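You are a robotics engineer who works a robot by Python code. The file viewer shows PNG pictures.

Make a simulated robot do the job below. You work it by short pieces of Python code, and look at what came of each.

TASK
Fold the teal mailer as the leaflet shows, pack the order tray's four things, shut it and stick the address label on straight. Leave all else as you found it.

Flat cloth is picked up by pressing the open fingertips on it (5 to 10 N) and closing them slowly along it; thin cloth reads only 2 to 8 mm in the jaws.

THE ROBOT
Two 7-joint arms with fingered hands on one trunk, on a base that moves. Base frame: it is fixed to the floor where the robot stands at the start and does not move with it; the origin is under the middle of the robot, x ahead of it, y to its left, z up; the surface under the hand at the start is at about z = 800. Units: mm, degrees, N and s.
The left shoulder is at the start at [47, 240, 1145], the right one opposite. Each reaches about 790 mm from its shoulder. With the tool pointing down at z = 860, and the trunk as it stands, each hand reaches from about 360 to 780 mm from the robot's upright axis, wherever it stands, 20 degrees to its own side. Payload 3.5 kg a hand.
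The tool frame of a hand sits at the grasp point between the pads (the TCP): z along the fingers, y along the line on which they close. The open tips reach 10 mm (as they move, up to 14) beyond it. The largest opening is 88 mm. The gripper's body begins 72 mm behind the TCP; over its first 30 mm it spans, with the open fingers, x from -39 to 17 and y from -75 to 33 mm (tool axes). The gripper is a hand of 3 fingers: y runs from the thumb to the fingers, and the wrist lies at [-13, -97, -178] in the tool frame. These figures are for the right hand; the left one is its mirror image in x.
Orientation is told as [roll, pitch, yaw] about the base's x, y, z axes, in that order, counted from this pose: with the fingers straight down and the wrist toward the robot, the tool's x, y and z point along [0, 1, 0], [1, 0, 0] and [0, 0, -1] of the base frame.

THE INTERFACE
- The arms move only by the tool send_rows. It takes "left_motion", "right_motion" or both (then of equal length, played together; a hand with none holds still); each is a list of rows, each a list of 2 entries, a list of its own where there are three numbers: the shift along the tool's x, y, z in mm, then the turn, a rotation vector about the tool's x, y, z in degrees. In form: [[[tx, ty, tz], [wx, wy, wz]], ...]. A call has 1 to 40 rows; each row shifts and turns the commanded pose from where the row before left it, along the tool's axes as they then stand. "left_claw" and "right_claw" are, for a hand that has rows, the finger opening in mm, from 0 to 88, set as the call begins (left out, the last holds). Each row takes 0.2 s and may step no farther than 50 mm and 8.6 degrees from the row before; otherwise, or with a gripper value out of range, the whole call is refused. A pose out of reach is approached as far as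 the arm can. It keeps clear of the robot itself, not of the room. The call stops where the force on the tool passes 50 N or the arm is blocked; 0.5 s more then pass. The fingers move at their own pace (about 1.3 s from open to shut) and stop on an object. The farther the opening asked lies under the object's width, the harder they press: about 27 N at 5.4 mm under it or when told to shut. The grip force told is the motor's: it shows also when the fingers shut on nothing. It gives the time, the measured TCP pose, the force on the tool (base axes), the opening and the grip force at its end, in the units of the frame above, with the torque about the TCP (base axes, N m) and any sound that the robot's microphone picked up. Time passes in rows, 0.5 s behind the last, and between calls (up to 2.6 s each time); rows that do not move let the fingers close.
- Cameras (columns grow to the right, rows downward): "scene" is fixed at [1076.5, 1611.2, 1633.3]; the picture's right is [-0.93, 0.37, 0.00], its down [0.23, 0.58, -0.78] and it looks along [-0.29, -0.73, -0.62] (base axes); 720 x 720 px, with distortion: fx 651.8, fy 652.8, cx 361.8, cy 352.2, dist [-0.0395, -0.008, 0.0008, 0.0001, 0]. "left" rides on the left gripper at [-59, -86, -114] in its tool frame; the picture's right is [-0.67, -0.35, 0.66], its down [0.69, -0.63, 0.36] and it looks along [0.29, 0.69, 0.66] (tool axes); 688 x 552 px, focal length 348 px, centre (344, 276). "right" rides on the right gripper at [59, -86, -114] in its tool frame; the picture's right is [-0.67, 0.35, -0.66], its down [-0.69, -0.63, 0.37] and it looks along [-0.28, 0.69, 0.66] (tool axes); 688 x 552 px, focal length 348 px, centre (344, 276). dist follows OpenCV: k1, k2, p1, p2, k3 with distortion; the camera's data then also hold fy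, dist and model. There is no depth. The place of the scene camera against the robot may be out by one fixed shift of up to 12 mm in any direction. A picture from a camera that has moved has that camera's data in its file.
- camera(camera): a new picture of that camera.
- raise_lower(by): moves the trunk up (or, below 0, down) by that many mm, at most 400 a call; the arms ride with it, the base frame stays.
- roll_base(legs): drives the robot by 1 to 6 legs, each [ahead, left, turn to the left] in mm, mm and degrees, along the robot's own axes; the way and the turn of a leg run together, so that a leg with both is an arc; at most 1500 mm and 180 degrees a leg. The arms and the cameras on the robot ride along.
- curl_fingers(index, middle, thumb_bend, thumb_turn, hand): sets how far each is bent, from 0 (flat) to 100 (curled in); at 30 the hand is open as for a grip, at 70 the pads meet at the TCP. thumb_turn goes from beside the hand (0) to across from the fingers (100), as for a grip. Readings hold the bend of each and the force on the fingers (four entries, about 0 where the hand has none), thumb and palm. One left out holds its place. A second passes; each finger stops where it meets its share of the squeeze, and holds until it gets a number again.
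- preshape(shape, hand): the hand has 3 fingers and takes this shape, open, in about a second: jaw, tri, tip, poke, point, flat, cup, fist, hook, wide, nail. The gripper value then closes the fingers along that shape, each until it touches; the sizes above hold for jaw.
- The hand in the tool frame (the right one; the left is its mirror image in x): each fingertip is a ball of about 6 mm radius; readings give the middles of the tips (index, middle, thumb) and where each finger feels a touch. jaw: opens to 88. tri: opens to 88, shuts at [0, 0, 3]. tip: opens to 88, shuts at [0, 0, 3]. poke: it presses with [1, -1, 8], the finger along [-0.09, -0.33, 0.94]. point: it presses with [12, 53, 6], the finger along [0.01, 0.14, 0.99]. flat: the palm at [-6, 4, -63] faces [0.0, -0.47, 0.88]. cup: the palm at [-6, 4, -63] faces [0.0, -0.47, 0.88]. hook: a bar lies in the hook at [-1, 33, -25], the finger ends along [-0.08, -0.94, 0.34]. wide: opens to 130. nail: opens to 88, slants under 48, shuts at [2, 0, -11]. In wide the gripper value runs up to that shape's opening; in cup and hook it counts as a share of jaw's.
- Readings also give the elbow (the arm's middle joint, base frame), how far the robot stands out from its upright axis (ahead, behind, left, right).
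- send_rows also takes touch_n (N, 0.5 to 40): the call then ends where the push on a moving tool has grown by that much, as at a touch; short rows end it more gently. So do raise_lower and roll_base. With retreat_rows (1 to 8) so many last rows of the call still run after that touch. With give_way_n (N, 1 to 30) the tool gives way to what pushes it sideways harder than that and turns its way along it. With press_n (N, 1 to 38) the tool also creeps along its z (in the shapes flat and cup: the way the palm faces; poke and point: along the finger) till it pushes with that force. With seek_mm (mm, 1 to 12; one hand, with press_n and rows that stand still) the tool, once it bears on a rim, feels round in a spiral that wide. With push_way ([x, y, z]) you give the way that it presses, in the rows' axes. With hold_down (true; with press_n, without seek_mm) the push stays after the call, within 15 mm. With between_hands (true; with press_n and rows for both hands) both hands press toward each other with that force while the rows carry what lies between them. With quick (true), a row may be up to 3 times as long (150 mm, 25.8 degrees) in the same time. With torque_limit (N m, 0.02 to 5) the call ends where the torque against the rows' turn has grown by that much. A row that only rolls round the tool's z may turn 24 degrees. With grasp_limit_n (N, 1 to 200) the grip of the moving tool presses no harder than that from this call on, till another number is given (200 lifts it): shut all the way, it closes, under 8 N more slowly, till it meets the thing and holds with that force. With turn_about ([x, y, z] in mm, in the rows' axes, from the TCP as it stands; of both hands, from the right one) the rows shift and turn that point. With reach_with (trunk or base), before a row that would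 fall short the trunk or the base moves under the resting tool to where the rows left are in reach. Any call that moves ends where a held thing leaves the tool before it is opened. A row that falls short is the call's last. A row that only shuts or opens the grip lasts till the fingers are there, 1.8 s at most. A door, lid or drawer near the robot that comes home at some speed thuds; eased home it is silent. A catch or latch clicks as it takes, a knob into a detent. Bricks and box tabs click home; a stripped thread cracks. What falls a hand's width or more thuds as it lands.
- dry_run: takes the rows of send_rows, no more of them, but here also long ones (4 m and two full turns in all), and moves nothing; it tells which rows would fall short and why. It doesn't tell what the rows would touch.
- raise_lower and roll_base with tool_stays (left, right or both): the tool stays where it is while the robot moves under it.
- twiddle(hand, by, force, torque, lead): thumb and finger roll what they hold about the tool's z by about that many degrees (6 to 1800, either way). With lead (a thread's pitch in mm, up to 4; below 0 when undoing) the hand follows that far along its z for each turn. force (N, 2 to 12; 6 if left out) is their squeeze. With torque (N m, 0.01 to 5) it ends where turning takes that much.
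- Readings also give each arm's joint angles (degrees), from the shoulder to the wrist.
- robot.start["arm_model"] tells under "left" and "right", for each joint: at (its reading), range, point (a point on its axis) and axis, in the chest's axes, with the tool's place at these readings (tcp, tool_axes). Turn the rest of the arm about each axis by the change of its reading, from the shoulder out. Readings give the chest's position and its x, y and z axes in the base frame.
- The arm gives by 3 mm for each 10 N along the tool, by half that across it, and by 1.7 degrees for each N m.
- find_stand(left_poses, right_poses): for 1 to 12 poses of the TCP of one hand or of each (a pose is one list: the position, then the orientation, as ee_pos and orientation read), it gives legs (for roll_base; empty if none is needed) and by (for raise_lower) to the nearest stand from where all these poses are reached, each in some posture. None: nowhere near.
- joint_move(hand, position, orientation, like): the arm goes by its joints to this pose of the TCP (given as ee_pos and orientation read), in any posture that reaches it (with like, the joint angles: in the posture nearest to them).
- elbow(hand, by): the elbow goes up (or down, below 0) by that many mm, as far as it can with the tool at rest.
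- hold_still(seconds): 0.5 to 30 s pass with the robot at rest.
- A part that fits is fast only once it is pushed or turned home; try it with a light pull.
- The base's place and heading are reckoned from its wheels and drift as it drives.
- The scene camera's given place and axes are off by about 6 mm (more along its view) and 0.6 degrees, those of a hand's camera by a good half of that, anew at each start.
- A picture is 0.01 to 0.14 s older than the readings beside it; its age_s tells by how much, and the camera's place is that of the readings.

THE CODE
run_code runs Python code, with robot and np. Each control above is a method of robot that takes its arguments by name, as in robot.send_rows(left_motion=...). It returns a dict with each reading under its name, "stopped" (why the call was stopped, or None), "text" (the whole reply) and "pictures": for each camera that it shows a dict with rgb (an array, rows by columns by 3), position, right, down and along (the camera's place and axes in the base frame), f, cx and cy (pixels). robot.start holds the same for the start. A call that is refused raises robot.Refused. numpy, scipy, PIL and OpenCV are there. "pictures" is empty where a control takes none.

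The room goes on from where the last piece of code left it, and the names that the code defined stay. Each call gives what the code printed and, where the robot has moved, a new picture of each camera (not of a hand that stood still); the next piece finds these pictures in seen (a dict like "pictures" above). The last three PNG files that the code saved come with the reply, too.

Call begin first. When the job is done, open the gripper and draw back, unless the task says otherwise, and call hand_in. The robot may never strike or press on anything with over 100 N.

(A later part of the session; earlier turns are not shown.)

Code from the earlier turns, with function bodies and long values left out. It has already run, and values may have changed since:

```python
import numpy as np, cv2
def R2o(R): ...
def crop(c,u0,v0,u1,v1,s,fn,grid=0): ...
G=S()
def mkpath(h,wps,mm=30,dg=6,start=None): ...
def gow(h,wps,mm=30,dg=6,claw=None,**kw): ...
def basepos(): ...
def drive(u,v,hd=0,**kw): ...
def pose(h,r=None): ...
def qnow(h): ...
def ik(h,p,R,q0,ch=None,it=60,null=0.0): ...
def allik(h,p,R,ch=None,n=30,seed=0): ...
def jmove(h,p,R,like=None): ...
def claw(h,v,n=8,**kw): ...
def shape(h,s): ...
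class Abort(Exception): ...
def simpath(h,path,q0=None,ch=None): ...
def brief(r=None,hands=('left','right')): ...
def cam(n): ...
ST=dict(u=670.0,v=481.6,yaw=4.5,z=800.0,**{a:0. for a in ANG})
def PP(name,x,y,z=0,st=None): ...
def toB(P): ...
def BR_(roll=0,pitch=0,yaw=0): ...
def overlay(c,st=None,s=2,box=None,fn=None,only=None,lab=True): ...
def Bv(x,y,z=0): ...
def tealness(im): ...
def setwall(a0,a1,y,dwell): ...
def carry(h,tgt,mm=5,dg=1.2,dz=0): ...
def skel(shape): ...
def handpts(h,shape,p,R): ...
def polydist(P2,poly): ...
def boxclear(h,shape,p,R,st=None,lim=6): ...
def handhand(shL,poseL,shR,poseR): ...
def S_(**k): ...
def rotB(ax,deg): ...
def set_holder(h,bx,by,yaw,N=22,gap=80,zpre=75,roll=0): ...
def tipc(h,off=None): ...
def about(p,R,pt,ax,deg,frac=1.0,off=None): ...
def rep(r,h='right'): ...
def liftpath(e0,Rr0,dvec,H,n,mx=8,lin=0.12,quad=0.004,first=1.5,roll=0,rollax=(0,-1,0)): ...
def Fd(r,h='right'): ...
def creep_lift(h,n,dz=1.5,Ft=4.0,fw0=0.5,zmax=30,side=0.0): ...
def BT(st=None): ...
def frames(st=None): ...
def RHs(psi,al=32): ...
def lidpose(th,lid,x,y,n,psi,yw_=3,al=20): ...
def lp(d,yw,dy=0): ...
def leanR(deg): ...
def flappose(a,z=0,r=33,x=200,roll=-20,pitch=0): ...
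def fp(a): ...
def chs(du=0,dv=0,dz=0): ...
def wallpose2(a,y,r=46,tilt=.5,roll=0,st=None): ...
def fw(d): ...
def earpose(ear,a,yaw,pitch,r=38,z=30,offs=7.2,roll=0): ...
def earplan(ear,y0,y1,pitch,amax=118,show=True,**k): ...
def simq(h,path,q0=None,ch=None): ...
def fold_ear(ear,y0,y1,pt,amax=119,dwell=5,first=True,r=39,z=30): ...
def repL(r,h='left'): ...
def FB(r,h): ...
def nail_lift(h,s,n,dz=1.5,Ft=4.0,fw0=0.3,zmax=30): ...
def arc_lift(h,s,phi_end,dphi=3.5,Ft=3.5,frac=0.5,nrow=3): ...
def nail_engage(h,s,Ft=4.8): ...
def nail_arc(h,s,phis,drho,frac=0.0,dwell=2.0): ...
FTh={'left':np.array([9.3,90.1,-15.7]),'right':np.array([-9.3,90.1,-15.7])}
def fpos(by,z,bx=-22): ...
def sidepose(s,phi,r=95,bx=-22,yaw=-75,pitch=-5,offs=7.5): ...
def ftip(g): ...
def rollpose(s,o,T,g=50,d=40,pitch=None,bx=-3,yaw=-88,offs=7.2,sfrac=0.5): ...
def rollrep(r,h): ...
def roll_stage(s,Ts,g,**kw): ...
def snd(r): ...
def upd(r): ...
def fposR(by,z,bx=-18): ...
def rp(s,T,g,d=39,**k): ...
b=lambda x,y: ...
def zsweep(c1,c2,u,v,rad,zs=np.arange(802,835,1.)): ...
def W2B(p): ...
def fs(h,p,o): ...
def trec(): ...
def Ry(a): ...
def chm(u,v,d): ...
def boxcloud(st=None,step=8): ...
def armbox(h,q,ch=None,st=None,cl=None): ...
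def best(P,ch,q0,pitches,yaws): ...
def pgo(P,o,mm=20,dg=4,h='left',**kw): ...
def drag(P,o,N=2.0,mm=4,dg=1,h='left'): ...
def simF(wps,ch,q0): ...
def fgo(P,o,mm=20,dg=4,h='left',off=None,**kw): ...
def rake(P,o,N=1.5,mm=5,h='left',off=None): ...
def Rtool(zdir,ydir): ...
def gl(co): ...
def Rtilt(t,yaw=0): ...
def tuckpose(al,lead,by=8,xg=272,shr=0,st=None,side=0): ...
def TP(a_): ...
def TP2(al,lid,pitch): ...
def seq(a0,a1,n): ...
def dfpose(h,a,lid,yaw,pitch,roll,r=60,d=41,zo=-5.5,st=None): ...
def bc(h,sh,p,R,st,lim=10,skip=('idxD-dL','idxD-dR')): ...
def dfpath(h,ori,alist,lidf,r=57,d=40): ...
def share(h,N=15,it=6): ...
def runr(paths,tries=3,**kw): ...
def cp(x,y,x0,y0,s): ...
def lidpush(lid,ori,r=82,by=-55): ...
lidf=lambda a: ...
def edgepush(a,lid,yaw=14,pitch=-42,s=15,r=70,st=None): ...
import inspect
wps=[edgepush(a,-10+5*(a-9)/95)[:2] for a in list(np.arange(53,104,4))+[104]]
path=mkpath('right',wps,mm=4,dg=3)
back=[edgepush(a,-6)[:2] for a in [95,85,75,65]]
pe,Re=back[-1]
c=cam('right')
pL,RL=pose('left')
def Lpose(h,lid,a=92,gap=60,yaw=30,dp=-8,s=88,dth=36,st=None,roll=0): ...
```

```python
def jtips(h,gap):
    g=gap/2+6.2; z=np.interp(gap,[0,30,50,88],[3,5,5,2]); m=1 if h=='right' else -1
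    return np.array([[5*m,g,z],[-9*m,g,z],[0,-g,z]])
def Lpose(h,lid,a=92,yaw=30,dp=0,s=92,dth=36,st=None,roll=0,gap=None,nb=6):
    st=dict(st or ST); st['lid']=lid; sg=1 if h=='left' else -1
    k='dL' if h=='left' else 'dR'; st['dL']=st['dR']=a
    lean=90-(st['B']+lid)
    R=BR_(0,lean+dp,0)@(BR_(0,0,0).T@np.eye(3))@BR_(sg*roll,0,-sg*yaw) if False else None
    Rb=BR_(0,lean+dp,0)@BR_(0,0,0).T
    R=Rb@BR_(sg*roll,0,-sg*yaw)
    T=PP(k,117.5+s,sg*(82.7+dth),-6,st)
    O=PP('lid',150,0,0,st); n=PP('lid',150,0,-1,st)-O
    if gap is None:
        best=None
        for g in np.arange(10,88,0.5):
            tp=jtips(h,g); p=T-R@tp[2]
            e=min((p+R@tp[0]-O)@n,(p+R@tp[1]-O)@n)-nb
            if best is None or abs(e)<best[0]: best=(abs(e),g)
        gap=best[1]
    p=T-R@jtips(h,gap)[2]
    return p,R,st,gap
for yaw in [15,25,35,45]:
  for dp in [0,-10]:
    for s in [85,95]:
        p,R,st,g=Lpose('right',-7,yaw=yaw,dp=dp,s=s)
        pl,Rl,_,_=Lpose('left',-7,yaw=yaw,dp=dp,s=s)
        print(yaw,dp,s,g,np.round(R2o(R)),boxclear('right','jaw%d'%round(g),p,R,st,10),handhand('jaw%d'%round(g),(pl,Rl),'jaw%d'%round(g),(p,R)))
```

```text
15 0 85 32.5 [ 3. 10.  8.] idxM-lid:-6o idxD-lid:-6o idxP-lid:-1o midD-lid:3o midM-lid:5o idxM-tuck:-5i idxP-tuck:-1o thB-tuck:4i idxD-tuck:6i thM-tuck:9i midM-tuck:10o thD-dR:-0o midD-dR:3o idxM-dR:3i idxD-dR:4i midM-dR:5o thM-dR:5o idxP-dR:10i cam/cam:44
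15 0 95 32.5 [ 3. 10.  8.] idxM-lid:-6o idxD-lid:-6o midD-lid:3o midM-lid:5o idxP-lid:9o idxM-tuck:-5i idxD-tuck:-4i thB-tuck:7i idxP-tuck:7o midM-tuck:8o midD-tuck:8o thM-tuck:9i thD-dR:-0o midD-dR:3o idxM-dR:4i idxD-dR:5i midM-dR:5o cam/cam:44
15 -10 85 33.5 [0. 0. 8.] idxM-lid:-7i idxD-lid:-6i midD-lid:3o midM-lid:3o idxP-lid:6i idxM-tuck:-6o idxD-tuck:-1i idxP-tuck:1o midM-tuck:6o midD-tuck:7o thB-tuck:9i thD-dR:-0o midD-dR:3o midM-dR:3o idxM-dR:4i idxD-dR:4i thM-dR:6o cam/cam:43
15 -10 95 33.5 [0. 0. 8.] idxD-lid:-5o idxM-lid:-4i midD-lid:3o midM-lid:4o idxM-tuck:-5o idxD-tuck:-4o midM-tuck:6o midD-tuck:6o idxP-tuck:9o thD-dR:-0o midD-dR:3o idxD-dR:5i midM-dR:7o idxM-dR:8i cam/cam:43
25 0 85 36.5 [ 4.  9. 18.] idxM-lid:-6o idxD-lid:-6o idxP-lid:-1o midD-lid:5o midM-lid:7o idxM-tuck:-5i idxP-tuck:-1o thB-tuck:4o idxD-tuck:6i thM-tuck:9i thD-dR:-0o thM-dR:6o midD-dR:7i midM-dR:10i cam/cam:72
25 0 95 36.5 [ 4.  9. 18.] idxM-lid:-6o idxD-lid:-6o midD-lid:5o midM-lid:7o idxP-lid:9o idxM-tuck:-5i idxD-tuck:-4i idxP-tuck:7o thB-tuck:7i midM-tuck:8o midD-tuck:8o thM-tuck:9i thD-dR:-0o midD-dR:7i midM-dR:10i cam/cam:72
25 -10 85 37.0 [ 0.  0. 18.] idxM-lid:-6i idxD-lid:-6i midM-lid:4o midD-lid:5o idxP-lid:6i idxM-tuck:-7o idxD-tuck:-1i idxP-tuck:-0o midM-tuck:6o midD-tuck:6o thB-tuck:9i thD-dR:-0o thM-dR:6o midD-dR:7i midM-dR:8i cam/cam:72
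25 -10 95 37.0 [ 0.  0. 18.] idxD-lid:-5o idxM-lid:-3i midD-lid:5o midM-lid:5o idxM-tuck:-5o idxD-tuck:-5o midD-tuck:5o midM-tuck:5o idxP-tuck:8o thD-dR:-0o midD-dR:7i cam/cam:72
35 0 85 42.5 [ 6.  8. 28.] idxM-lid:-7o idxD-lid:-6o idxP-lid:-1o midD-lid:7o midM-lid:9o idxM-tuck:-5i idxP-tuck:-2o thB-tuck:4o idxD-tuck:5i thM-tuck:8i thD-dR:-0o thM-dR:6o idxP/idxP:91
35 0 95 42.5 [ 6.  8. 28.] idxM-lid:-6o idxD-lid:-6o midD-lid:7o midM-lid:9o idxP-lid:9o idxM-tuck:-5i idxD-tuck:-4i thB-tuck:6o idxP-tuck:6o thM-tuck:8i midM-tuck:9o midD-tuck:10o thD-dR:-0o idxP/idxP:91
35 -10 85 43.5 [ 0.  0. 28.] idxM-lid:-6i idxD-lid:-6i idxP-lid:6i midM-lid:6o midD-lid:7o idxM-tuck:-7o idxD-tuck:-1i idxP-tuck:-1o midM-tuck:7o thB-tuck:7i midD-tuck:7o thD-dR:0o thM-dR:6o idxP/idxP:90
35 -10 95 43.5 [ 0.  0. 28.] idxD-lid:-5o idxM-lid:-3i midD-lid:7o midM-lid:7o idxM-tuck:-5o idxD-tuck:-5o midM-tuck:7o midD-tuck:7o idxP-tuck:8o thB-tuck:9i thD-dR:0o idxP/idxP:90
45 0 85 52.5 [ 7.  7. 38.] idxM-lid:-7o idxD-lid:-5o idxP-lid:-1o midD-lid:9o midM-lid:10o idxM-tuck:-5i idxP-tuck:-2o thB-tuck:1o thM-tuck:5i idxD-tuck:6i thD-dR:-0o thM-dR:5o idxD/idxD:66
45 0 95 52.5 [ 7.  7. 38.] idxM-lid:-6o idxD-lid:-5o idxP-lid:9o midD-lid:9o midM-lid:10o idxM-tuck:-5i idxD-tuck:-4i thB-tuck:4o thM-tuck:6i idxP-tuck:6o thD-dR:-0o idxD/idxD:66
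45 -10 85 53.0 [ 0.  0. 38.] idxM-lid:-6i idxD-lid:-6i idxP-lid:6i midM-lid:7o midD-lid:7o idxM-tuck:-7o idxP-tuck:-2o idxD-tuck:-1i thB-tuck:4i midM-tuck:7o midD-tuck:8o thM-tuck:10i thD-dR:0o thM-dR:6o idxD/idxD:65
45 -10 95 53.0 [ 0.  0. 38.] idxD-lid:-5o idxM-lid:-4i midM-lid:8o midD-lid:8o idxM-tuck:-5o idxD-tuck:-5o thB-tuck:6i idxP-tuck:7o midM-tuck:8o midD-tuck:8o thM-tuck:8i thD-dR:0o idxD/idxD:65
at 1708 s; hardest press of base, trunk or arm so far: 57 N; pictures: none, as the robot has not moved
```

```python
import types
fs=[k for k,v in globals().items() if isinstance(v,types.FunctionType)]
print(fs)
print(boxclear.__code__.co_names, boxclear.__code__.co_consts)
```

```text
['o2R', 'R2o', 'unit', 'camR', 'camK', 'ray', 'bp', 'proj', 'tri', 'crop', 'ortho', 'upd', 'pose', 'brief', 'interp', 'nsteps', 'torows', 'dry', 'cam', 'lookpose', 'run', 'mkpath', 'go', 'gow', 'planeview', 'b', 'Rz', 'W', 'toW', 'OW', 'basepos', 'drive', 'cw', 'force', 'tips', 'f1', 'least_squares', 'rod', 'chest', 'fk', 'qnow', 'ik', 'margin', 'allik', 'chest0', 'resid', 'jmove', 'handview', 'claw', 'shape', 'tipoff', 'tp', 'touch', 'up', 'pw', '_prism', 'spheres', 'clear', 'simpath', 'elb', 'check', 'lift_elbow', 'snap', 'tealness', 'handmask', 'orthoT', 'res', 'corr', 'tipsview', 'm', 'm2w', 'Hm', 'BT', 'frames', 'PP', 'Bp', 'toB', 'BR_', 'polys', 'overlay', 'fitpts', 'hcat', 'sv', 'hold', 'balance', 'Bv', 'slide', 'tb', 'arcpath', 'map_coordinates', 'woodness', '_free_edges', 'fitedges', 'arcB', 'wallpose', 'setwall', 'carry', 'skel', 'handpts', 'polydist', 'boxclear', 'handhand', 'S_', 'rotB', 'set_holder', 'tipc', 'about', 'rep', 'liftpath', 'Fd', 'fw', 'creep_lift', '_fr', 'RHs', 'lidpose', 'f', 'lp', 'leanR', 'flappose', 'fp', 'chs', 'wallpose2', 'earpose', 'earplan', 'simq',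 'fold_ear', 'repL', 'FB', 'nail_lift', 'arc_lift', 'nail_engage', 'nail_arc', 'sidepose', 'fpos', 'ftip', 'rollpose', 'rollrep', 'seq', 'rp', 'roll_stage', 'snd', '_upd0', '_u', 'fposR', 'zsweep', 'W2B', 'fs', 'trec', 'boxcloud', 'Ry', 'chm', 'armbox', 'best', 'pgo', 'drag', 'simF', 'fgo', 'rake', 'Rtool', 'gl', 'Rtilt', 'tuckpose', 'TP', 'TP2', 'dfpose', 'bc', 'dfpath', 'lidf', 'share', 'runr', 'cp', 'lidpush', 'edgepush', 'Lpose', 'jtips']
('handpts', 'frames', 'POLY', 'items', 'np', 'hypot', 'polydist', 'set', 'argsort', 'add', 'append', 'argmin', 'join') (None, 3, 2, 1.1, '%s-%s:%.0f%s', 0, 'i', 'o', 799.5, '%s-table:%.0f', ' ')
at 1708 s; hardest press of base, trunk or arm so far: 57 N; pictures: none, as the robot has not moved
```

```python
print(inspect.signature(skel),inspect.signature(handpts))
for s_ in ['jaw50','jaw36','jaw88']:
    print(s_)
    sk=skel(s_)
    print(sk)
```

```text
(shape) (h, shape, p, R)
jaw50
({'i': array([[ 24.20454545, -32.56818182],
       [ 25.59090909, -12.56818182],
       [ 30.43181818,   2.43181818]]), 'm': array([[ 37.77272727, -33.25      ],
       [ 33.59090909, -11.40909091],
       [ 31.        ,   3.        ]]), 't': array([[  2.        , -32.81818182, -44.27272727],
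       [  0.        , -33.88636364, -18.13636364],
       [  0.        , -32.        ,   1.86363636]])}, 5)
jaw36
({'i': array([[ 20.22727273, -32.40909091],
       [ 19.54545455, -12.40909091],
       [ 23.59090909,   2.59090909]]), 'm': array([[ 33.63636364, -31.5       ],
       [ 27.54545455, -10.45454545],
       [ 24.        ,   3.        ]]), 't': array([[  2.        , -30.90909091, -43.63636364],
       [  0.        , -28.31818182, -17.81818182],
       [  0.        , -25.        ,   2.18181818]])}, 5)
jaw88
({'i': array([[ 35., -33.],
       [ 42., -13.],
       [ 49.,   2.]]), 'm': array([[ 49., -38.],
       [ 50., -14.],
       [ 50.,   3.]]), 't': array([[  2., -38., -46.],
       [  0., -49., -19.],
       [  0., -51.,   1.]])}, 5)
at 1708 s; hardest press of base, trunk or arm so far: 57 N; pictures: none, as the robot has not moved
```

```python
def bcd(h,sh,p,R,st,lim=15):
    d={}
    for t_ in boxclear(h,sh,p,R,st,lim).split():
        k_,v_=t_.split(':'); d[k_]=float(v_[:-1]) if v_[-1] in 'io' else float(v_)
    return d
def Lp(h,lid,gap,a=93,yaw=40,dp=-25,s=85,dth=34,st=None,roll=0):
    st=dict(st or ST); st['lid']=lid; sg=1 if h=='left' else -1
    k='dL' if h=='left' else 'dR'; st['dL']=st['dR']=a
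    lean=90-(st['B']+lid)
    R=BR_(0,lean+dp,0)@BR_(0,0,0).T@BR_(sg*roll,0,-sg*yaw)
    T=PP(k,117.5+s,sg*(82.7+dth),-6,st)
    return T-R@np.array([0,-(gap/2+7),2.3]),R,st
for yaw in [30,45]:
  for dp in [-15,-25,-35]:
    for s in [75,85]:
      for g in range(30,88,2):
        p,R,st=Lp('right',-7,g,yaw=yaw,dp=dp,s=s)
        d=bcd('right','jaw%d'%g,p,R,st)
        m_=min([v for k,v in d.items() if k[:3] in('idx','mid') and k.split('-')[1] in ('lid','tuck')]+[15])
        if m_>=0: break
      pl,Rl,_=Lp('left',-7,g,yaw=yaw,dp=dp,s=s)
      print(yaw,dp,s,g,np.round(R2o(R)),boxclear('right','jaw%d'%g,p,R,st,8),handhand('jaw%d'%g,(pl,Rl),'jaw%d'%g,(p,R)))
```

```text
30 -15 75 56 [-3. -4. 23.] idxP-lid:-0o idxM-lid:0o idxD-lid:5o idxP-tuck:-0o idxM-tuck:0o thB-tuck:1i palm-tuck:8o thM-dR:-2o thD-dR:-1o cam/cam:76
30 -15 85 52 [-3. -4. 23.] idxM-lid:1o idxD-lid:2o idxP-lid:7o idxM-tuck:1o idxD-tuck:2o thB-tuck:4i idxP-tuck:6o thD-dR:-1o thM-dR:3o cam/cam:78
30 -25 75 62 [ -8. -13.  24.] idxM-lid:0o idxD-lid:4o idxP-lid:6i idxM-tuck:0o idxP-tuck:3o idxD-tuck:4o palm-tuck:5o thM-dR:-2o thD-dR:-1o cam/cam:73
30 -25 85 56 [ -8. -13.  24.] idxM-lid:1o idxD-lid:1o idxM-tuck:1o idxD-tuck:1o idxP-tuck:8o thD-dR:-1o thM-dR:3o cam/cam:76
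30 -35 75 64 [-13. -21.  25.] idxM-lid:0o idxD-lid:1o idxM-tuck:0o idxD-tuck:1o idxP-tuck:3o palm-tuck:5o thM-dR:-2o thD-dR:-1o cam/cam:72
30 -35 85 54 [-13. -21.  25.] idxD-lid:1o idxM-lid:4i idxM-tuck:1o idxD-tuck:1o idxP-tuck:5o thD-dR:-1o thM-dR:2o cam/cam:77
45 -15 75 76 [-4. -4. 38.] idxP-lid:-0o idxM-lid:0o idxD-lid:7o thB-tuck:-6i idxP-tuck:-0o idxM-tuck:0o palm-tuck:7o thM-dR:-3o thD-dR:-2o idxD/idxD:31
45 -15 85 68 [-4. -4. 38.] idxM-lid:0o idxD-lid:2o idxP-lid:7o thB-tuck:-1i idxM-tuck:0o idxD-tuck:2o idxP-tuck:5o thM-tuck:6i thD-dR:-1o thM-dR:3o idxD/idxD:42
45 -25 75 82 [-11. -11.  39.] idxM-lid:1o idxD-lid:5o idxP-lid:6i idxM-tuck:1o thB-tuck:3i idxP-tuck:3o palm-tuck:4o idxD-tuck:5o thM-dR:-3o thD-dR:-2o idxD/idxD:23
45 -25 85 72 [-11. -11.  39.] idxM-lid:0o idxD-lid:1o idxM-tuck:0o idxD-tuck:1o thB-tuck:5i idxP-tuck:6o thD-dR:-1o thM-dR:3o idxD/idxD:37
45 -35 75 82 [-18. -17.  41.] idxM-lid:-0o idxD-lid:0o idxM-tuck:-0o idxD-tuck:0o idxP-tuck:1o palm-tuck:3o thM-dR:-3o thD-dR:-2o idxD/idxD:23
45 -35 85 70 [-18. -17.  41.] idxD-lid:1o idxM-lid:4i idxM-tuck:0o idxD-tuck:1o idxP-tuck:3o thD-dR:-1o thM-dR:2o idxD/idxD:39
at 1708 s; hardest press of base, trunk or arm so far: 57 N; pictures: none, as the robot has not moved
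```

```python
def S3(h,lid,out=0,a=93,up_=0,back=0,shr=0):
    dp=np.interp(lid,[-7,15,58],[-24,-22,-2])
    p,R,st=Lp(h,lid,56,a=a,yaw=30,dp=dp,s=85-shr,dth=np.interp(lid,[-7,15,58],[33,33,35]),roll=4)
    sg=1 if h=='left' else -1
    O=PP('lid',150,0,0,st); n=PP('lid',150,0,-1,st)-O; e=PP('lid',151,0,0,st)-O
    return p+Bv(0,sg*out,0)+up_*e+back*n,R,st
for lid in [-7,5,15,25,35,45,58]:
    p,R,st=S3('right',lid); pl,Rl,_=S3('left',lid)
    print(lid,np.round(p),np.round(R2o(R)),boxclear('right','jaw56',p,R,st,7),handhand('jaw56',(pl,Rl),'jaw56',(p,R)))
for h in ['left','right']:
    p,R,st=S3(h,-7,out=22,up_=60,back=3)
    wps=[(p,R),S3(h,-7,out=22,back=3)[:2]]+[S3(h,l)[:2] for l in [-7,5,15,25,35,45,58]]
    print(h,simpath(h,mkpath(h,wps)))
```

```text
-7 [687. 358. 956.] [-11. -12.  23.] idxM-lid:1o idxD-lid:2o idxM-tuck:1o idxD-tuck:2o thD-dR:-1o thM-dR:2o cam/cam:62
5 [667. 361. 956.] [-17. -21.  25.] idxM-lid:2o idxD-lid:2o idxM-tuck:2o idxD-tuck:2o thD-dR:-1o thM-dR:2o cam/cam:62
15 [650. 363. 952.] [-23. -29.  28.] idxM-lid:2o idxD-lid:2o idxM-tuck:2o idxD-tuck:2o thB-tuck:7i thD-dR:-1o thM-dR:2o cam/cam:62
25 [636. 365. 944.] [-26. -33.  29.] idxM-lid:3o idxD-lid:4o idxM-tuck:3o thB-tuck:3i idxD-tuck:4o idxP-tuck:7o thD-dR:-1o thM-dR:2o cam/cam:62
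35 [623. 367. 934.] [-30. -38.  32.] idxM-lid:3o idxD-lid:6o idxP-lid:7o thB-tuck:-0i idxM-tuck:3o idxP-tuck:6o idxD-tuck:7o thD-dR:-1o thM-dR:2o cam/cam:62
45 [612. 368. 922.] [-35. -42.  35.] idxM-lid:4o idxP-lid:5o thB-tuck:-3i idxM-tuck:4o idxP-tuck:5o thM-tuck:5i thD-dR:-1o thM-dR:2o cam/cam:62
58 [602. 369. 903.] [-42. -47.  39.] idxP-lid:5o idxM-lid:5o thB-tuck:-5o thM-tuck:2i idxP-tuck:5o idxM-tuck:5o thD-dR:-1o thM-dR:2o cam/cam:62
left {'clear': (46, 'cam', 'table'), 'err': 0.1, 'margin': 13, 'elbow_z': 1079, 'q': array([  67.,   60., -101.,  127.,  -24.,  -88.,  118.])}
right {'clear': (34, 'elbow', 'keys'), 'err': 27.1, 'margin': 2, 'elbow_z': 926, 'q': array([  46.,   28.,  -76.,  118.,   99.,  103., -154.])}
at 1708 s; hardest press of base, trunk or arm so far: 57 N; pictures: none, as the robot has not moved
```

```python
def S3(h,lid,out=0,a=93,up_=0,back=0,shr=0):
    dp=np.interp(lid,[-7,15,58],[-24,-22,-8])
    p,R,st=Lp(h,lid,55,a=a,yaw=30,dp=dp,s=85-shr,dth=np.interp(lid,[-7,15,58],[33,34,37]),roll=np.interp(lid,[15,58],[4,10]))
    sg=1 if h=='left' else -1
    O=PP('lid',150,0,0,st); n=PP('lid',150,0,-1,st)-O; e=PP('lid',151,0,0,st)-O
    return p+Bv(0,sg*out,0)+up_*e+back*n,R,st
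for lid in [-7,15,35,45,58]:
    p,R,st=S3('right',lid); pl,Rl,_=S3('left',lid)
    print(lid,np.round(p),np.round(R2o(R)),boxclear('right','jaw55',p,R,st,7),handhand('jaw55',(pl,Rl),'jaw55',(p,R)))
print(qnow('left').round(),qnow('right').round())
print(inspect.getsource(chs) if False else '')
for d in [(0,0,0),(-60,0,0),(-60,30,0),(-100,30,0),(-60,30,60),(-100,40,-40),(-130,50,0)]:
    ch=chs(*d)
    for h,q0 in [('left',qnow('left')),('right',qnow('right'))]:
        p,R,st=S3(h,-7,out=22,up_=60,back=3)
        wps=[(p,R),S3(h,-7,out=22,back=3)[:2]]+[S3(h,l)[:2] for l in [-7,5,15,25,35,45,55]]
        print(d,h,simpath(h,mkpath(h,wps),ch=ch))
```

```text
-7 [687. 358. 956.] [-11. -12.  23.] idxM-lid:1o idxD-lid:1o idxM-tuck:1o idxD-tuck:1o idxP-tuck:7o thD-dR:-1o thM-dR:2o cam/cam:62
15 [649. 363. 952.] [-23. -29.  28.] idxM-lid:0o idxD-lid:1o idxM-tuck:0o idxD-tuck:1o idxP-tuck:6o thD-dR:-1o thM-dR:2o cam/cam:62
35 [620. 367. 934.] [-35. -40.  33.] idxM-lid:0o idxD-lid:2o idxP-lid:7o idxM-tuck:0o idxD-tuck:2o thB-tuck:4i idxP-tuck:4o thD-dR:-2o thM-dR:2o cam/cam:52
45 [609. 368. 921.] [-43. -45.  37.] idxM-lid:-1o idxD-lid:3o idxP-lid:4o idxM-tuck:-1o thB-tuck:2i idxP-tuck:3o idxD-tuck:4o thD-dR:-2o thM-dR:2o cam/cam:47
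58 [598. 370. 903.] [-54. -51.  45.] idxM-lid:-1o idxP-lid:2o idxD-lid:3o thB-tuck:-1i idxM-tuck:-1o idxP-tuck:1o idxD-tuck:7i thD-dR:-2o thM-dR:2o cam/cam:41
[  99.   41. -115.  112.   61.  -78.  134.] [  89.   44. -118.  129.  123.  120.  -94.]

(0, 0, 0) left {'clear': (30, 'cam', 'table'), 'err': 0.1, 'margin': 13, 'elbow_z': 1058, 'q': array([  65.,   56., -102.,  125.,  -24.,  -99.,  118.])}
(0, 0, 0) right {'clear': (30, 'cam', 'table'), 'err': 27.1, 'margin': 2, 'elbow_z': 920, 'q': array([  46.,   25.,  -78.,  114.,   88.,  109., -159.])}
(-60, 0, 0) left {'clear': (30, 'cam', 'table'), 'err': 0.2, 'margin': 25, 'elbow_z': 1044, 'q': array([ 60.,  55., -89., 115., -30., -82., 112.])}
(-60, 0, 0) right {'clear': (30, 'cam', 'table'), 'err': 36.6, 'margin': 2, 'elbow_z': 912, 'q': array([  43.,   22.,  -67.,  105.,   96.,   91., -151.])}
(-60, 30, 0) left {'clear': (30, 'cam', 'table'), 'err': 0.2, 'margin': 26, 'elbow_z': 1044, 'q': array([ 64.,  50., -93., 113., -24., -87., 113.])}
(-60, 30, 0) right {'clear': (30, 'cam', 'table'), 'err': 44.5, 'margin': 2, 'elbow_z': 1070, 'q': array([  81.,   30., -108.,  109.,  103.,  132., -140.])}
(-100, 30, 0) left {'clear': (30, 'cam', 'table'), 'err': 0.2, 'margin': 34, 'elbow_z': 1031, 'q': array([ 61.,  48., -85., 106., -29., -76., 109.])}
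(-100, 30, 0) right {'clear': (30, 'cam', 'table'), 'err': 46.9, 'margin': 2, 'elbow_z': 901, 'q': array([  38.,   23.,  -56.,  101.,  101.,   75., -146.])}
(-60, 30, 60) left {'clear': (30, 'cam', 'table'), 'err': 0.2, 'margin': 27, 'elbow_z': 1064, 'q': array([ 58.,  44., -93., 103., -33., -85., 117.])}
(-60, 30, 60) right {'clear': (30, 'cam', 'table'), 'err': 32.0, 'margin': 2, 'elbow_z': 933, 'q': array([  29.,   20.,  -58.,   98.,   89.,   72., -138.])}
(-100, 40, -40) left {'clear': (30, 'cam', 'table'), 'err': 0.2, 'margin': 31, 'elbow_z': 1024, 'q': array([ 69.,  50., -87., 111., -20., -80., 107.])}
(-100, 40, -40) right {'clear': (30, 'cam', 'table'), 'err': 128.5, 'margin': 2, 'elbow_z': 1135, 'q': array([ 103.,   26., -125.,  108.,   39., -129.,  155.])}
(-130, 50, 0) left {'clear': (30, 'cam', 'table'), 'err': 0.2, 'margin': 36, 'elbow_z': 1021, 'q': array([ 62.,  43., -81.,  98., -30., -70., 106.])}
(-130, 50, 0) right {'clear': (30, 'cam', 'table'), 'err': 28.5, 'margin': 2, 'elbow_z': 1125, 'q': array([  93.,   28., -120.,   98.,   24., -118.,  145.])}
at 1708 s; hardest press of base, trunk or arm so far: 57 N; pictures: none, as the robot has not moved
```

```python
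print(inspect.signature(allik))
print([ (j['range']) for j in robot.start['arm_model']['right']['joints']] if 'joints' in robot.start['arm_model']['right'] else robot.start['arm_model']['right'].keys())
def s3path(h):
    p,R,st=S3(h,-7,out=22,up_=60,back=3)
    wps=[S3(h,-7,out=22,back=3)[:2]]+[S3(h,l)[:2] for l in [-7,5,15,25,35,45,55]]
    return (p,R),mkpath(h,wps,start=(p,R))
ch=chs(-60,0,0)
(p,R),path=s3path('right')
rng=np.random.default_rng(0); seen_=[]
for k in range(30):
    q0=np.array([70,60,-90,115,0,0,0.])+rng.uniform(-1,1,7)*np.array([30,30,30,10,150,120,150])
    out=ik('right',p,R,q0,ch=ch,null=0.1)
    q=out[0]
    if out[1]<1 and not any(np.abs(q-s_).max()<25 for s_ in seen_):
        seen_.append(q); print(q.round(),simpath('right',path,q0=q,ch=ch))
```

```text
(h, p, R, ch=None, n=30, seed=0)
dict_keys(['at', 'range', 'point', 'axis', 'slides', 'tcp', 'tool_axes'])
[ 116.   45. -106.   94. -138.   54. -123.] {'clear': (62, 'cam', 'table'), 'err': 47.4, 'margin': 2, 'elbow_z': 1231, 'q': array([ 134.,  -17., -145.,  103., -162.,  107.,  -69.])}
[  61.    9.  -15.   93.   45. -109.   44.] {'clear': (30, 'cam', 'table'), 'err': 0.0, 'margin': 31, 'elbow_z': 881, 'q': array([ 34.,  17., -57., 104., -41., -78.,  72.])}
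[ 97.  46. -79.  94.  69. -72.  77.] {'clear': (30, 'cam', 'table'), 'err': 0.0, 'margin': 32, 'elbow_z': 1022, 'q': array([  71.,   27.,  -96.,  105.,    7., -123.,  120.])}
at 1708 s; hardest press of base, trunk or arm so far: 57 N; pictures: none, as the robot has not moved
```

```python
pL,RL=pose('left'); pR,RR=pose('right')
try:
    gow('right',[(pR+np.array([-20,-40,30.]),RR),(pR+np.array([-20,-70,110.]),RR)],mm=25)
    gow('left',[(pL+Bv(*d),RL) for d in [(0,0,10),(-1,0,25),(-5,-1,45),(-13,0,67)]],mm=8,touch_n=None) if False else None
    gow('left',[(pL+Bv(*d),RL) for d in [(0,0,10),(-1,0,25),(-5,-1,45),(-13,0,67)]],mm=8)
    brief()
    gow('left',[(pL+Bv(*d),RL) for d in [(-40,10,85),(-70,40,100),(-70,100,130)]],mm=20)
except Abort as e: print('ABORT',e)
brief()
crop(cam('scene'),250,200,550,450,3,'c.png')
overlay(cam('left'),ST,fn='a.png')
```

```text
t=1709.8
 L p=[621.3, 492.4, 813.7] o=[7.8, -0.5, -1.2] F=[-1.4, 2.1, 18.5] gap=51.0 ff=[11.7, 0.1, 7.3, 0.1] tips=[[652.4, 486.3, 810.5], [653.0, 501.1, 811.9], [588.2, 493.1, 811.9]] elb=[ 499.  702. 1179.]
 R p=[591.7, 228.8, 966.5] o=[0.1, -41.9, 6.9] F=[-0.3, 0.6, 0.3] gap=80.6 ff=[0.1, 0.1, 0.1, 0.0] tips=[[629.1, 244.9, 1000.2], [556.7, 216.2, 998.1], [594.8, 244.2, 1000.1]] elb=[ 472.   71. 1285.]
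 left_still pressing with: 15
 left_touch: [[-8.2, 34.0, 9.0], None, [-3.6, -36.6, 9.0]]
 right hand out of reach, approached as far as the arm can: row 6 (row 6: joint 3, 4 at its end (1 is at the shoulder); short by 12.0 mm and 0.0 degrees)
ABORT out of reach
t=1709.8
 L p=[621.3, 492.4, 813.7] o=[7.8, -0.5, -1.2] F=[-1.4, 2.1, 18.5] gap=51.0 ff=[11.7, 0.1, 7.3, 0.1] tips=[[652.4, 486.3, 810.5], [653.0, 501.1, 811.9], [588.2, 493.1, 811.9]] elb=[ 499.  702. 1179.]
 R p=[591.7, 228.8, 966.5] o=[0.1, -41.9, 6.9] F=[-0.3, 0.6, 0.3] gap=80.6 ff=[0.1, 0.1, 0.1, 0.0] tips=[[629.1, 244.9, 1000.2], [556.7, 216.2, 998.1], [594.8, 244.2, 1000.1]] elb=[ 472.   71. 1285.]
 left_still pressing with: 15
 left_touch: [[-8.2, 34.0, 9.0], None, [-3.6, -36.6, 9.0]]
 right hand out of reach, approached as far as the arm can: row 6 (row 6: joint 3, 4 at its end (1 is at the shoulder); short by 12.0 mm and 0.0 degrees)
at 1710 s; hardest press of base, trunk or arm so far: 57 N; pictures: scene, right, c.png, a.png
```

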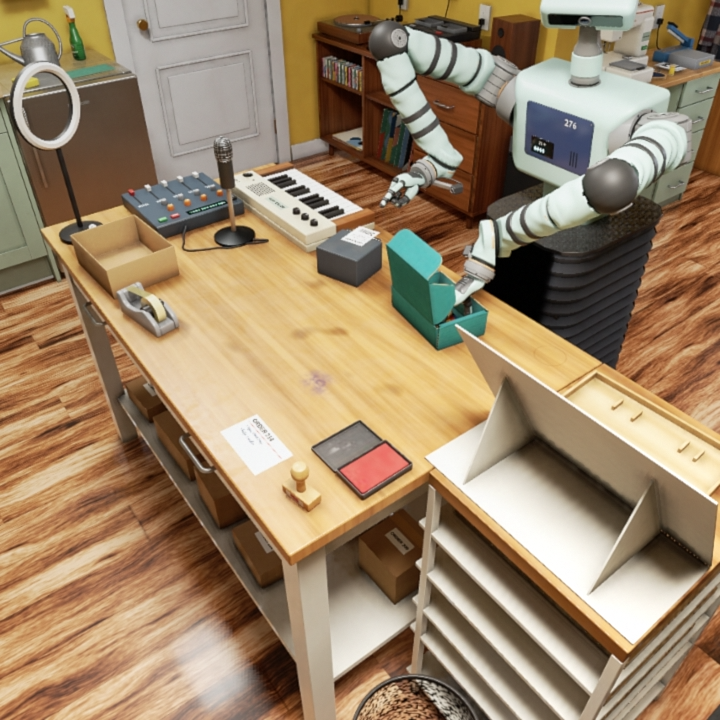

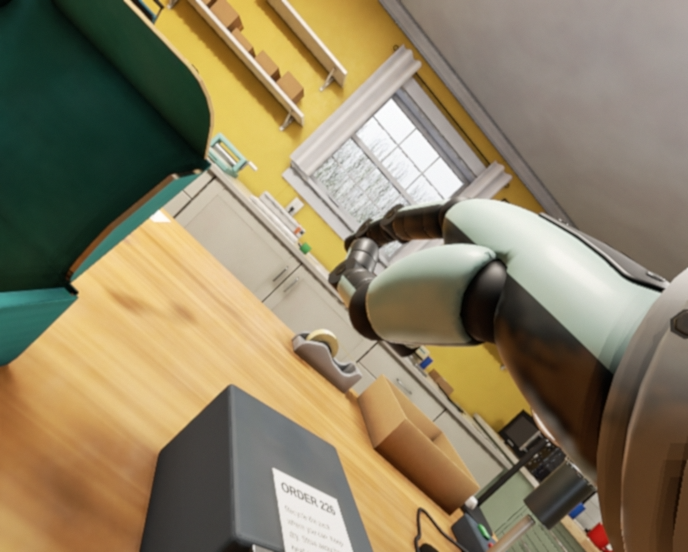

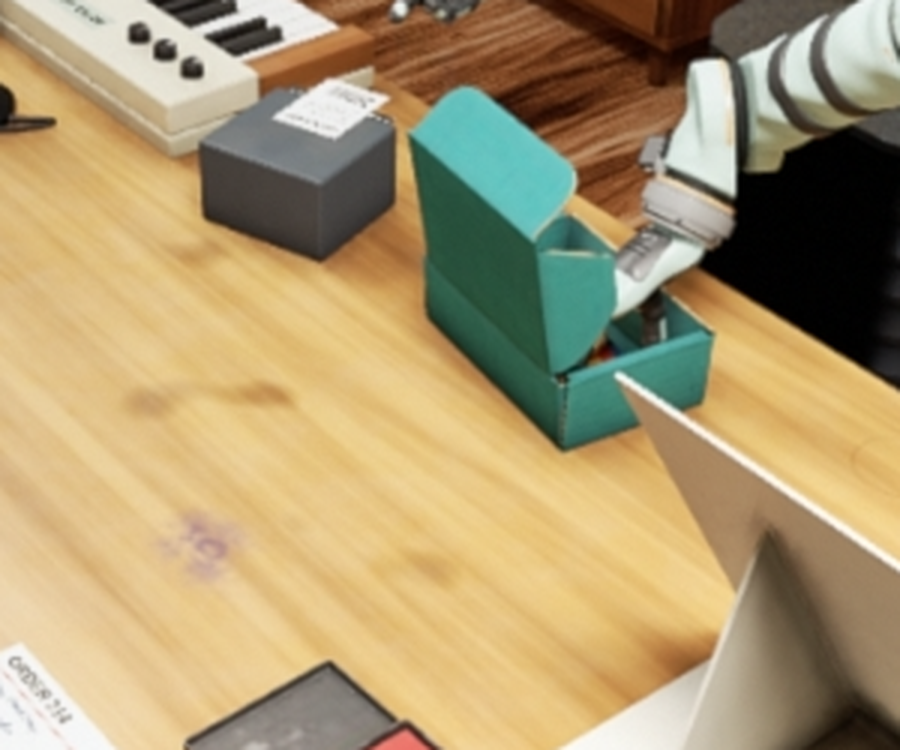

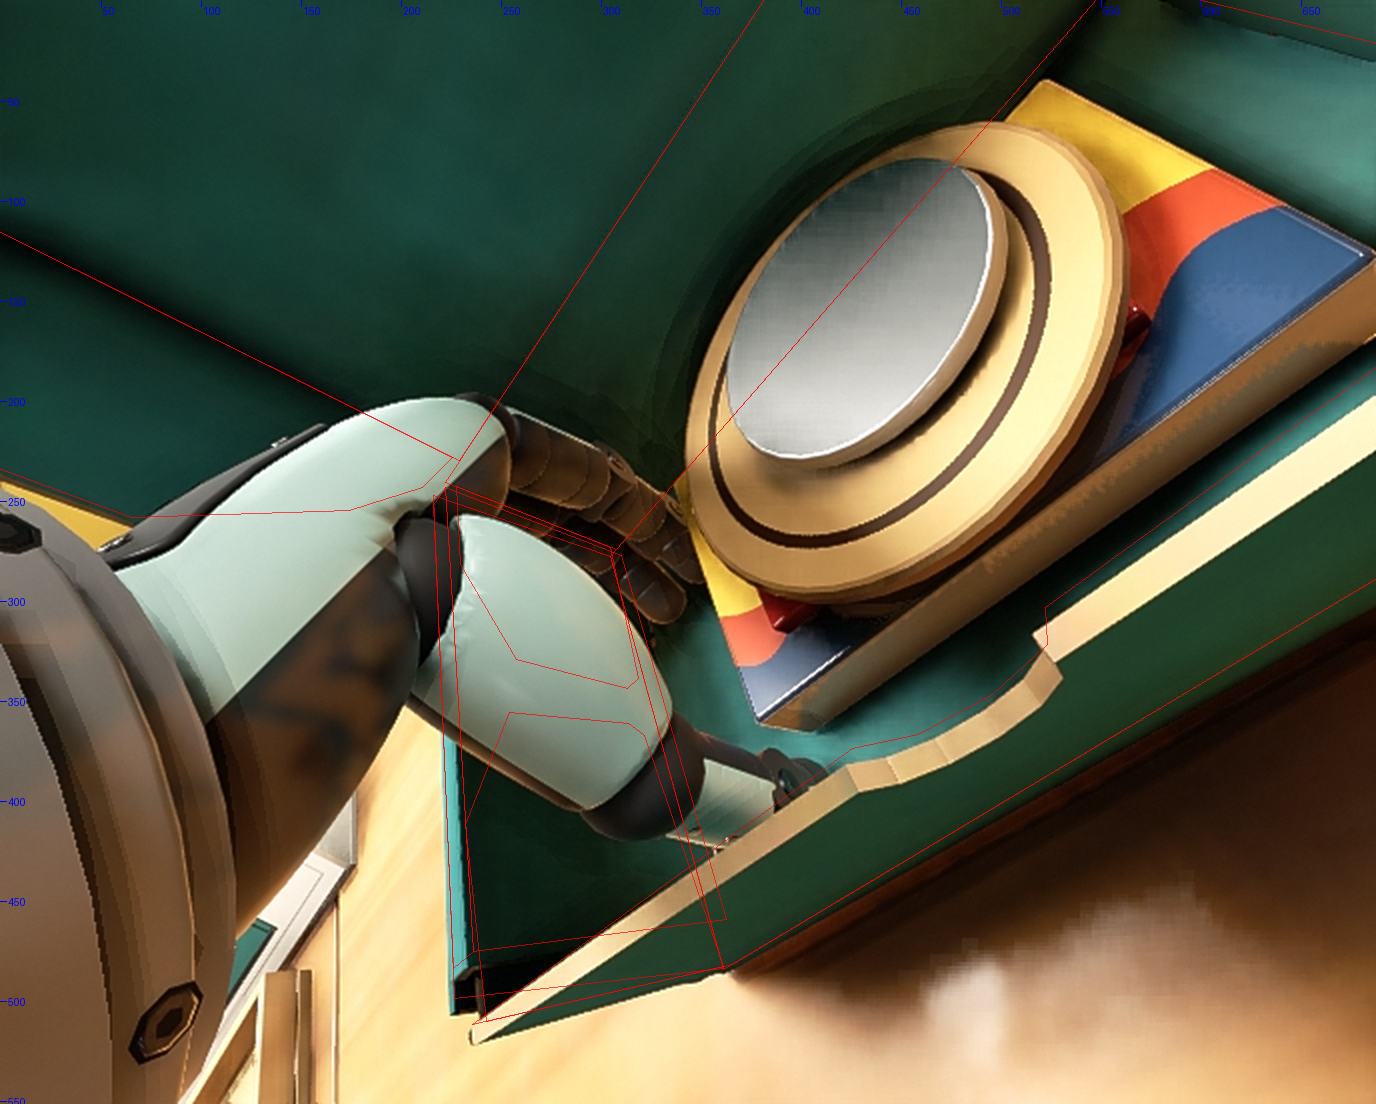

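```python
ST.update(u=621.8,v=437.3,yaw=-7.8); cl=boxcloud(ST)
pL,RL=pose('left')
try:
    gow('left',[(pL+Bv(*d),RL) for d in [(0,0,10),(-1,0,25),(-5,-1,45),(-13,0,67)]],mm=8)
    brief(hands=['left'])
    print(simpath('left',mkpath('left',[(pL+Bv(*d),RL) for d in [(-40,10,85),(-60,60,100),(-40,120,120)]])))
    gow('left',[(pL+Bv(*d),RL) for d in [(-40,10,85),(-60,60,100),(-40,120,120)]],mm=20)
except Abort as e: print('ABORT',e)
brief()
crop(cam('scene'),250,200,550,450,3,'c.png')
overlay(cam('left'),ST,fn='a.png')
```

```text
t=1712.2
 L p=[608.3, 495.9, 875.3] o=[8.0, -0.1, -1.2] F=[0.8, 0.1, -0.2] gap=48.6 ff=[0.0, 0.1, 0.1, 0.1] tips=[[639.4, 491.2, 871.4], [640.0, 504.6, 873.3], [577.7, 496.6, 872.7]] elb=[ 491.  717. 1228.]
{'clear': (149, 'palm', 'table'), 'err': 0.0, 'margin': 9, 'elbow_z': 1235, 'q': array([ 110.,   74., -116.,  132.,   65.,  -71.,  114.])}
t=1715.1
 L p=[597.2, 616.7, 935.2] o=[7.6, -0.5, -1.2] F=[-0.3, 0.1, 0.4] gap=48.6 ff=[0.0, 0.0, 0.0, 0.0] tips=[[628.3, 612.1, 931.5], [628.9, 625.4, 933.4], [566.6, 617.4, 932.4]] elb=[ 399.  831. 1271.]
 R p=[591.6, 230.0, 964.8] o=[0.1, -41.9, 6.9] F=[-0.0, -0.4, 0.0] gap=80.6 ff=[0.1, 0.0, 0.0, 0.0] tips=[[629.0, 246.1, 998.5], [556.6, 217.4, 996.4], [594.7, 245.3, 998.4]] elb=[ 475.   73. 1283.]
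at 1715 s; hardest press of base, trunk or arm so far: 57 N; pictures: scene, left, c.png, a.png
```

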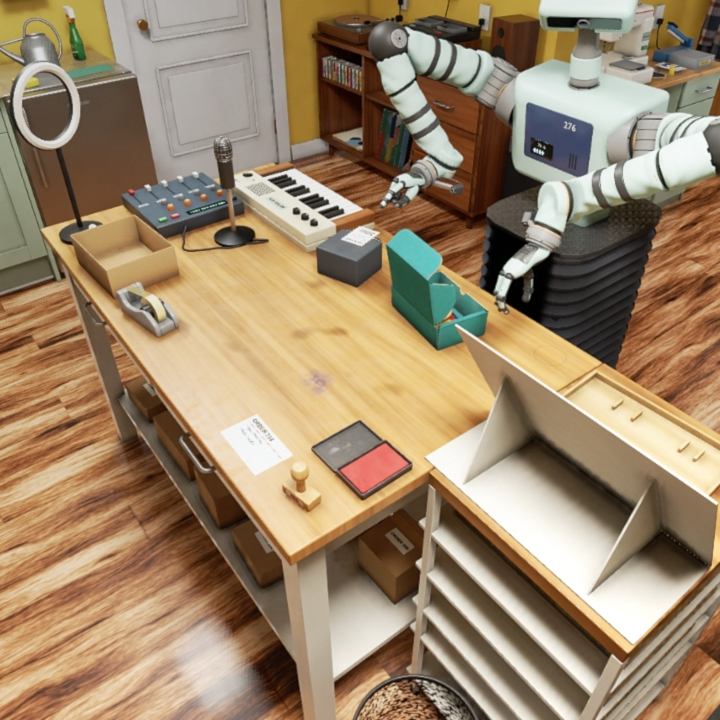

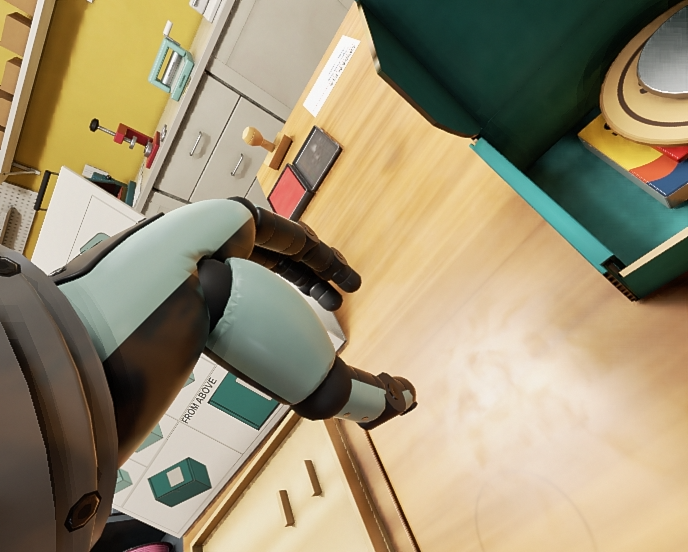

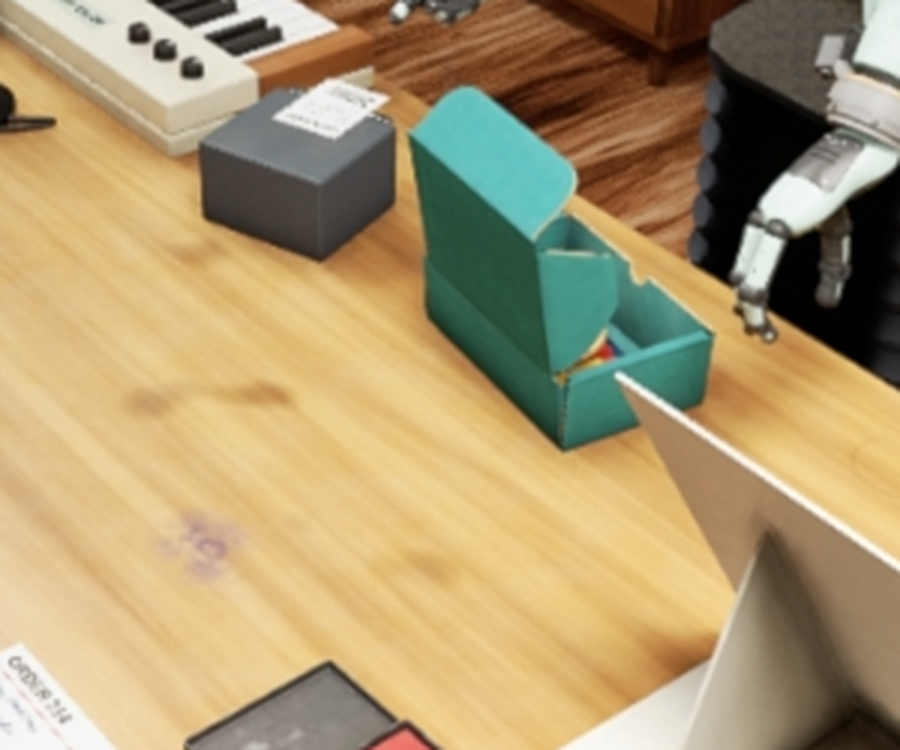

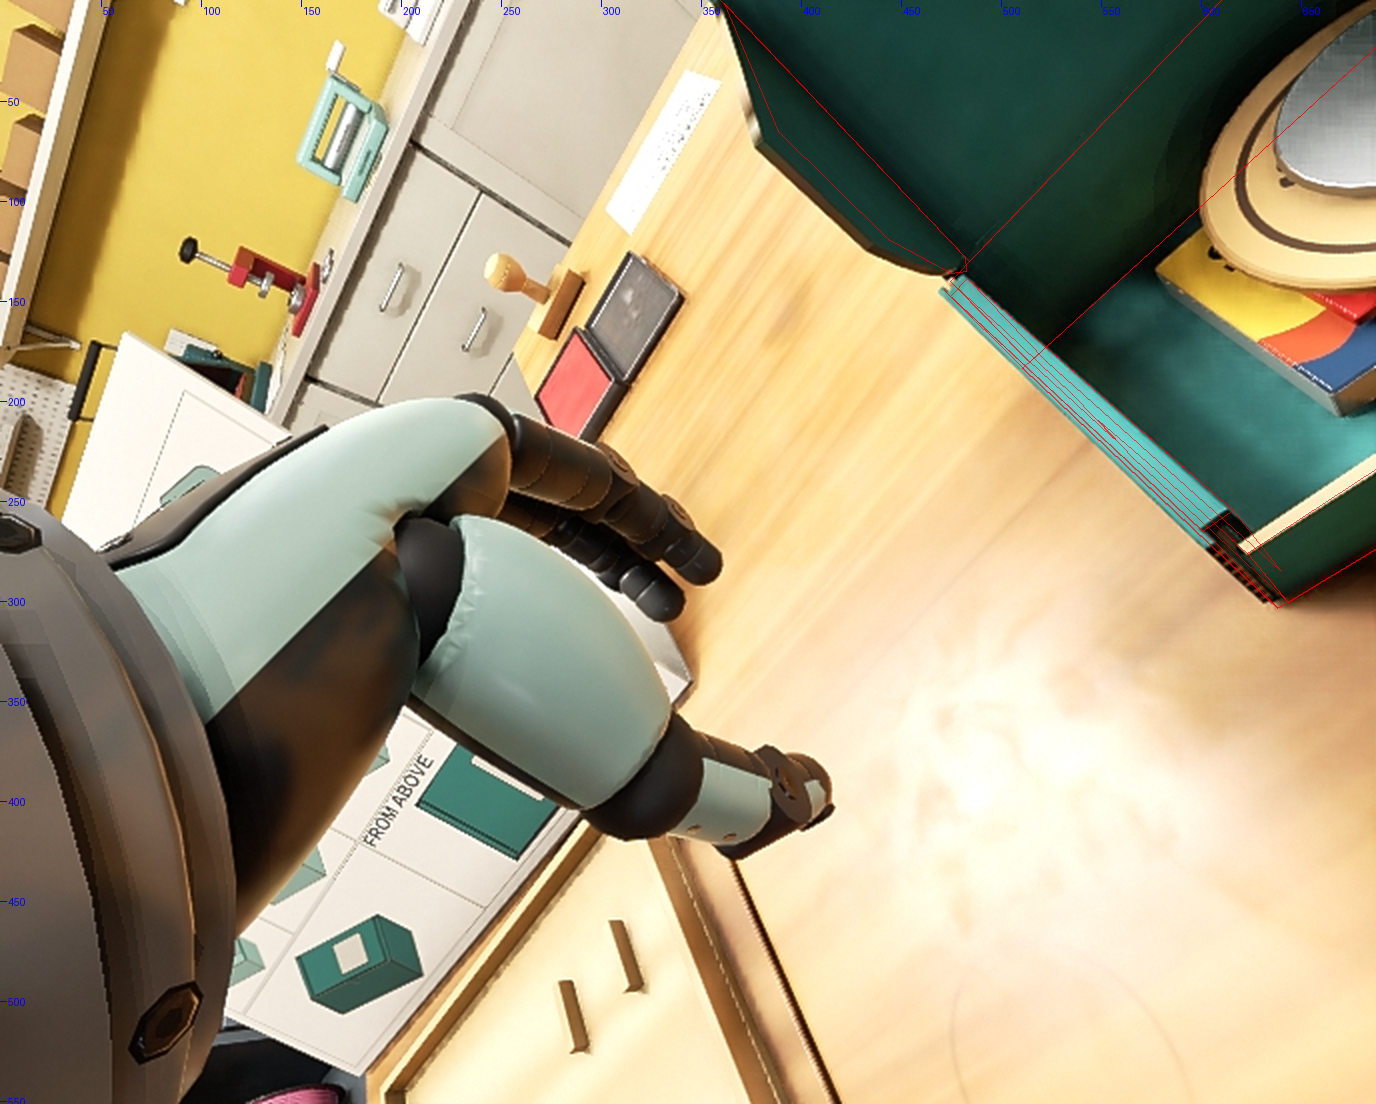

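```python
print(basepos())
drive(0,384)
print(basepos())
shape('right','jaw'); claw('right',55,n=3); claw('left',55,n=3)
p,R,st=S3('right',-7,out=22,up_=60,back=3)
tgt=np.array([520,230,1040.])
out=ik('right',tgt,R,np.array([97,46,-79,94,69,-72,77.])); print(out)
try:
    jmove('right',tgt,R,like=[float(x) for x in out[0]])
except Exception as e: print('ERR',e)
brief(); print(qnow('right').round(),qnow('left').round())
```

```text
[ 1.35464242e+02  3.84067102e+02 -2.00000000e-01]
base [  2.69011609 387.2657786   -0.5       ] None
[  2.69011609 387.2657786   -0.5       ]
(array([ 94.7754551 ,  72.7080122 , -77.17727821, 126.02804535,
        71.89830489, -75.11519129,  83.09348127]), np.float64(0.09293024595095668), np.float64(0.028485779281639208))
t=1724.9
 L p=[463.9, 615.4, 935.1] o=[7.6, -0.5, -1.5] F=[-0.4, -0.1, 0.8] gap=53.3 ff=[0.0, 0.0, 0.0, 0.0] tips=[[496.9, 610.2, 931.6], [499.2, 623.5, 933.4], [430.1, 616.4, 932.4]] elb=[ 269.  826. 1270.]
 R p=[519.8, 229.4, 1039.3] o=[-11.1, -12.2, 23.2] F=[0.4, 0.5, 0.0] gap=54.0 ff=[0.1, 0.1, 0.0, 0.1] tips=[[549.1, 246.2, 1042.0], [554.6, 232.9, 1044.9], [490.4, 215.9, 1029.9]] elb=[ 277.  -67. 1218.]
[ 93.  72. -75. 126.  72. -76.  83.] [ 113.   75. -118.  132.   65.  -71.  114.]
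at 1725 s; hardest press of base, trunk or arm so far: 57 N; pictures: scene, right, left
```

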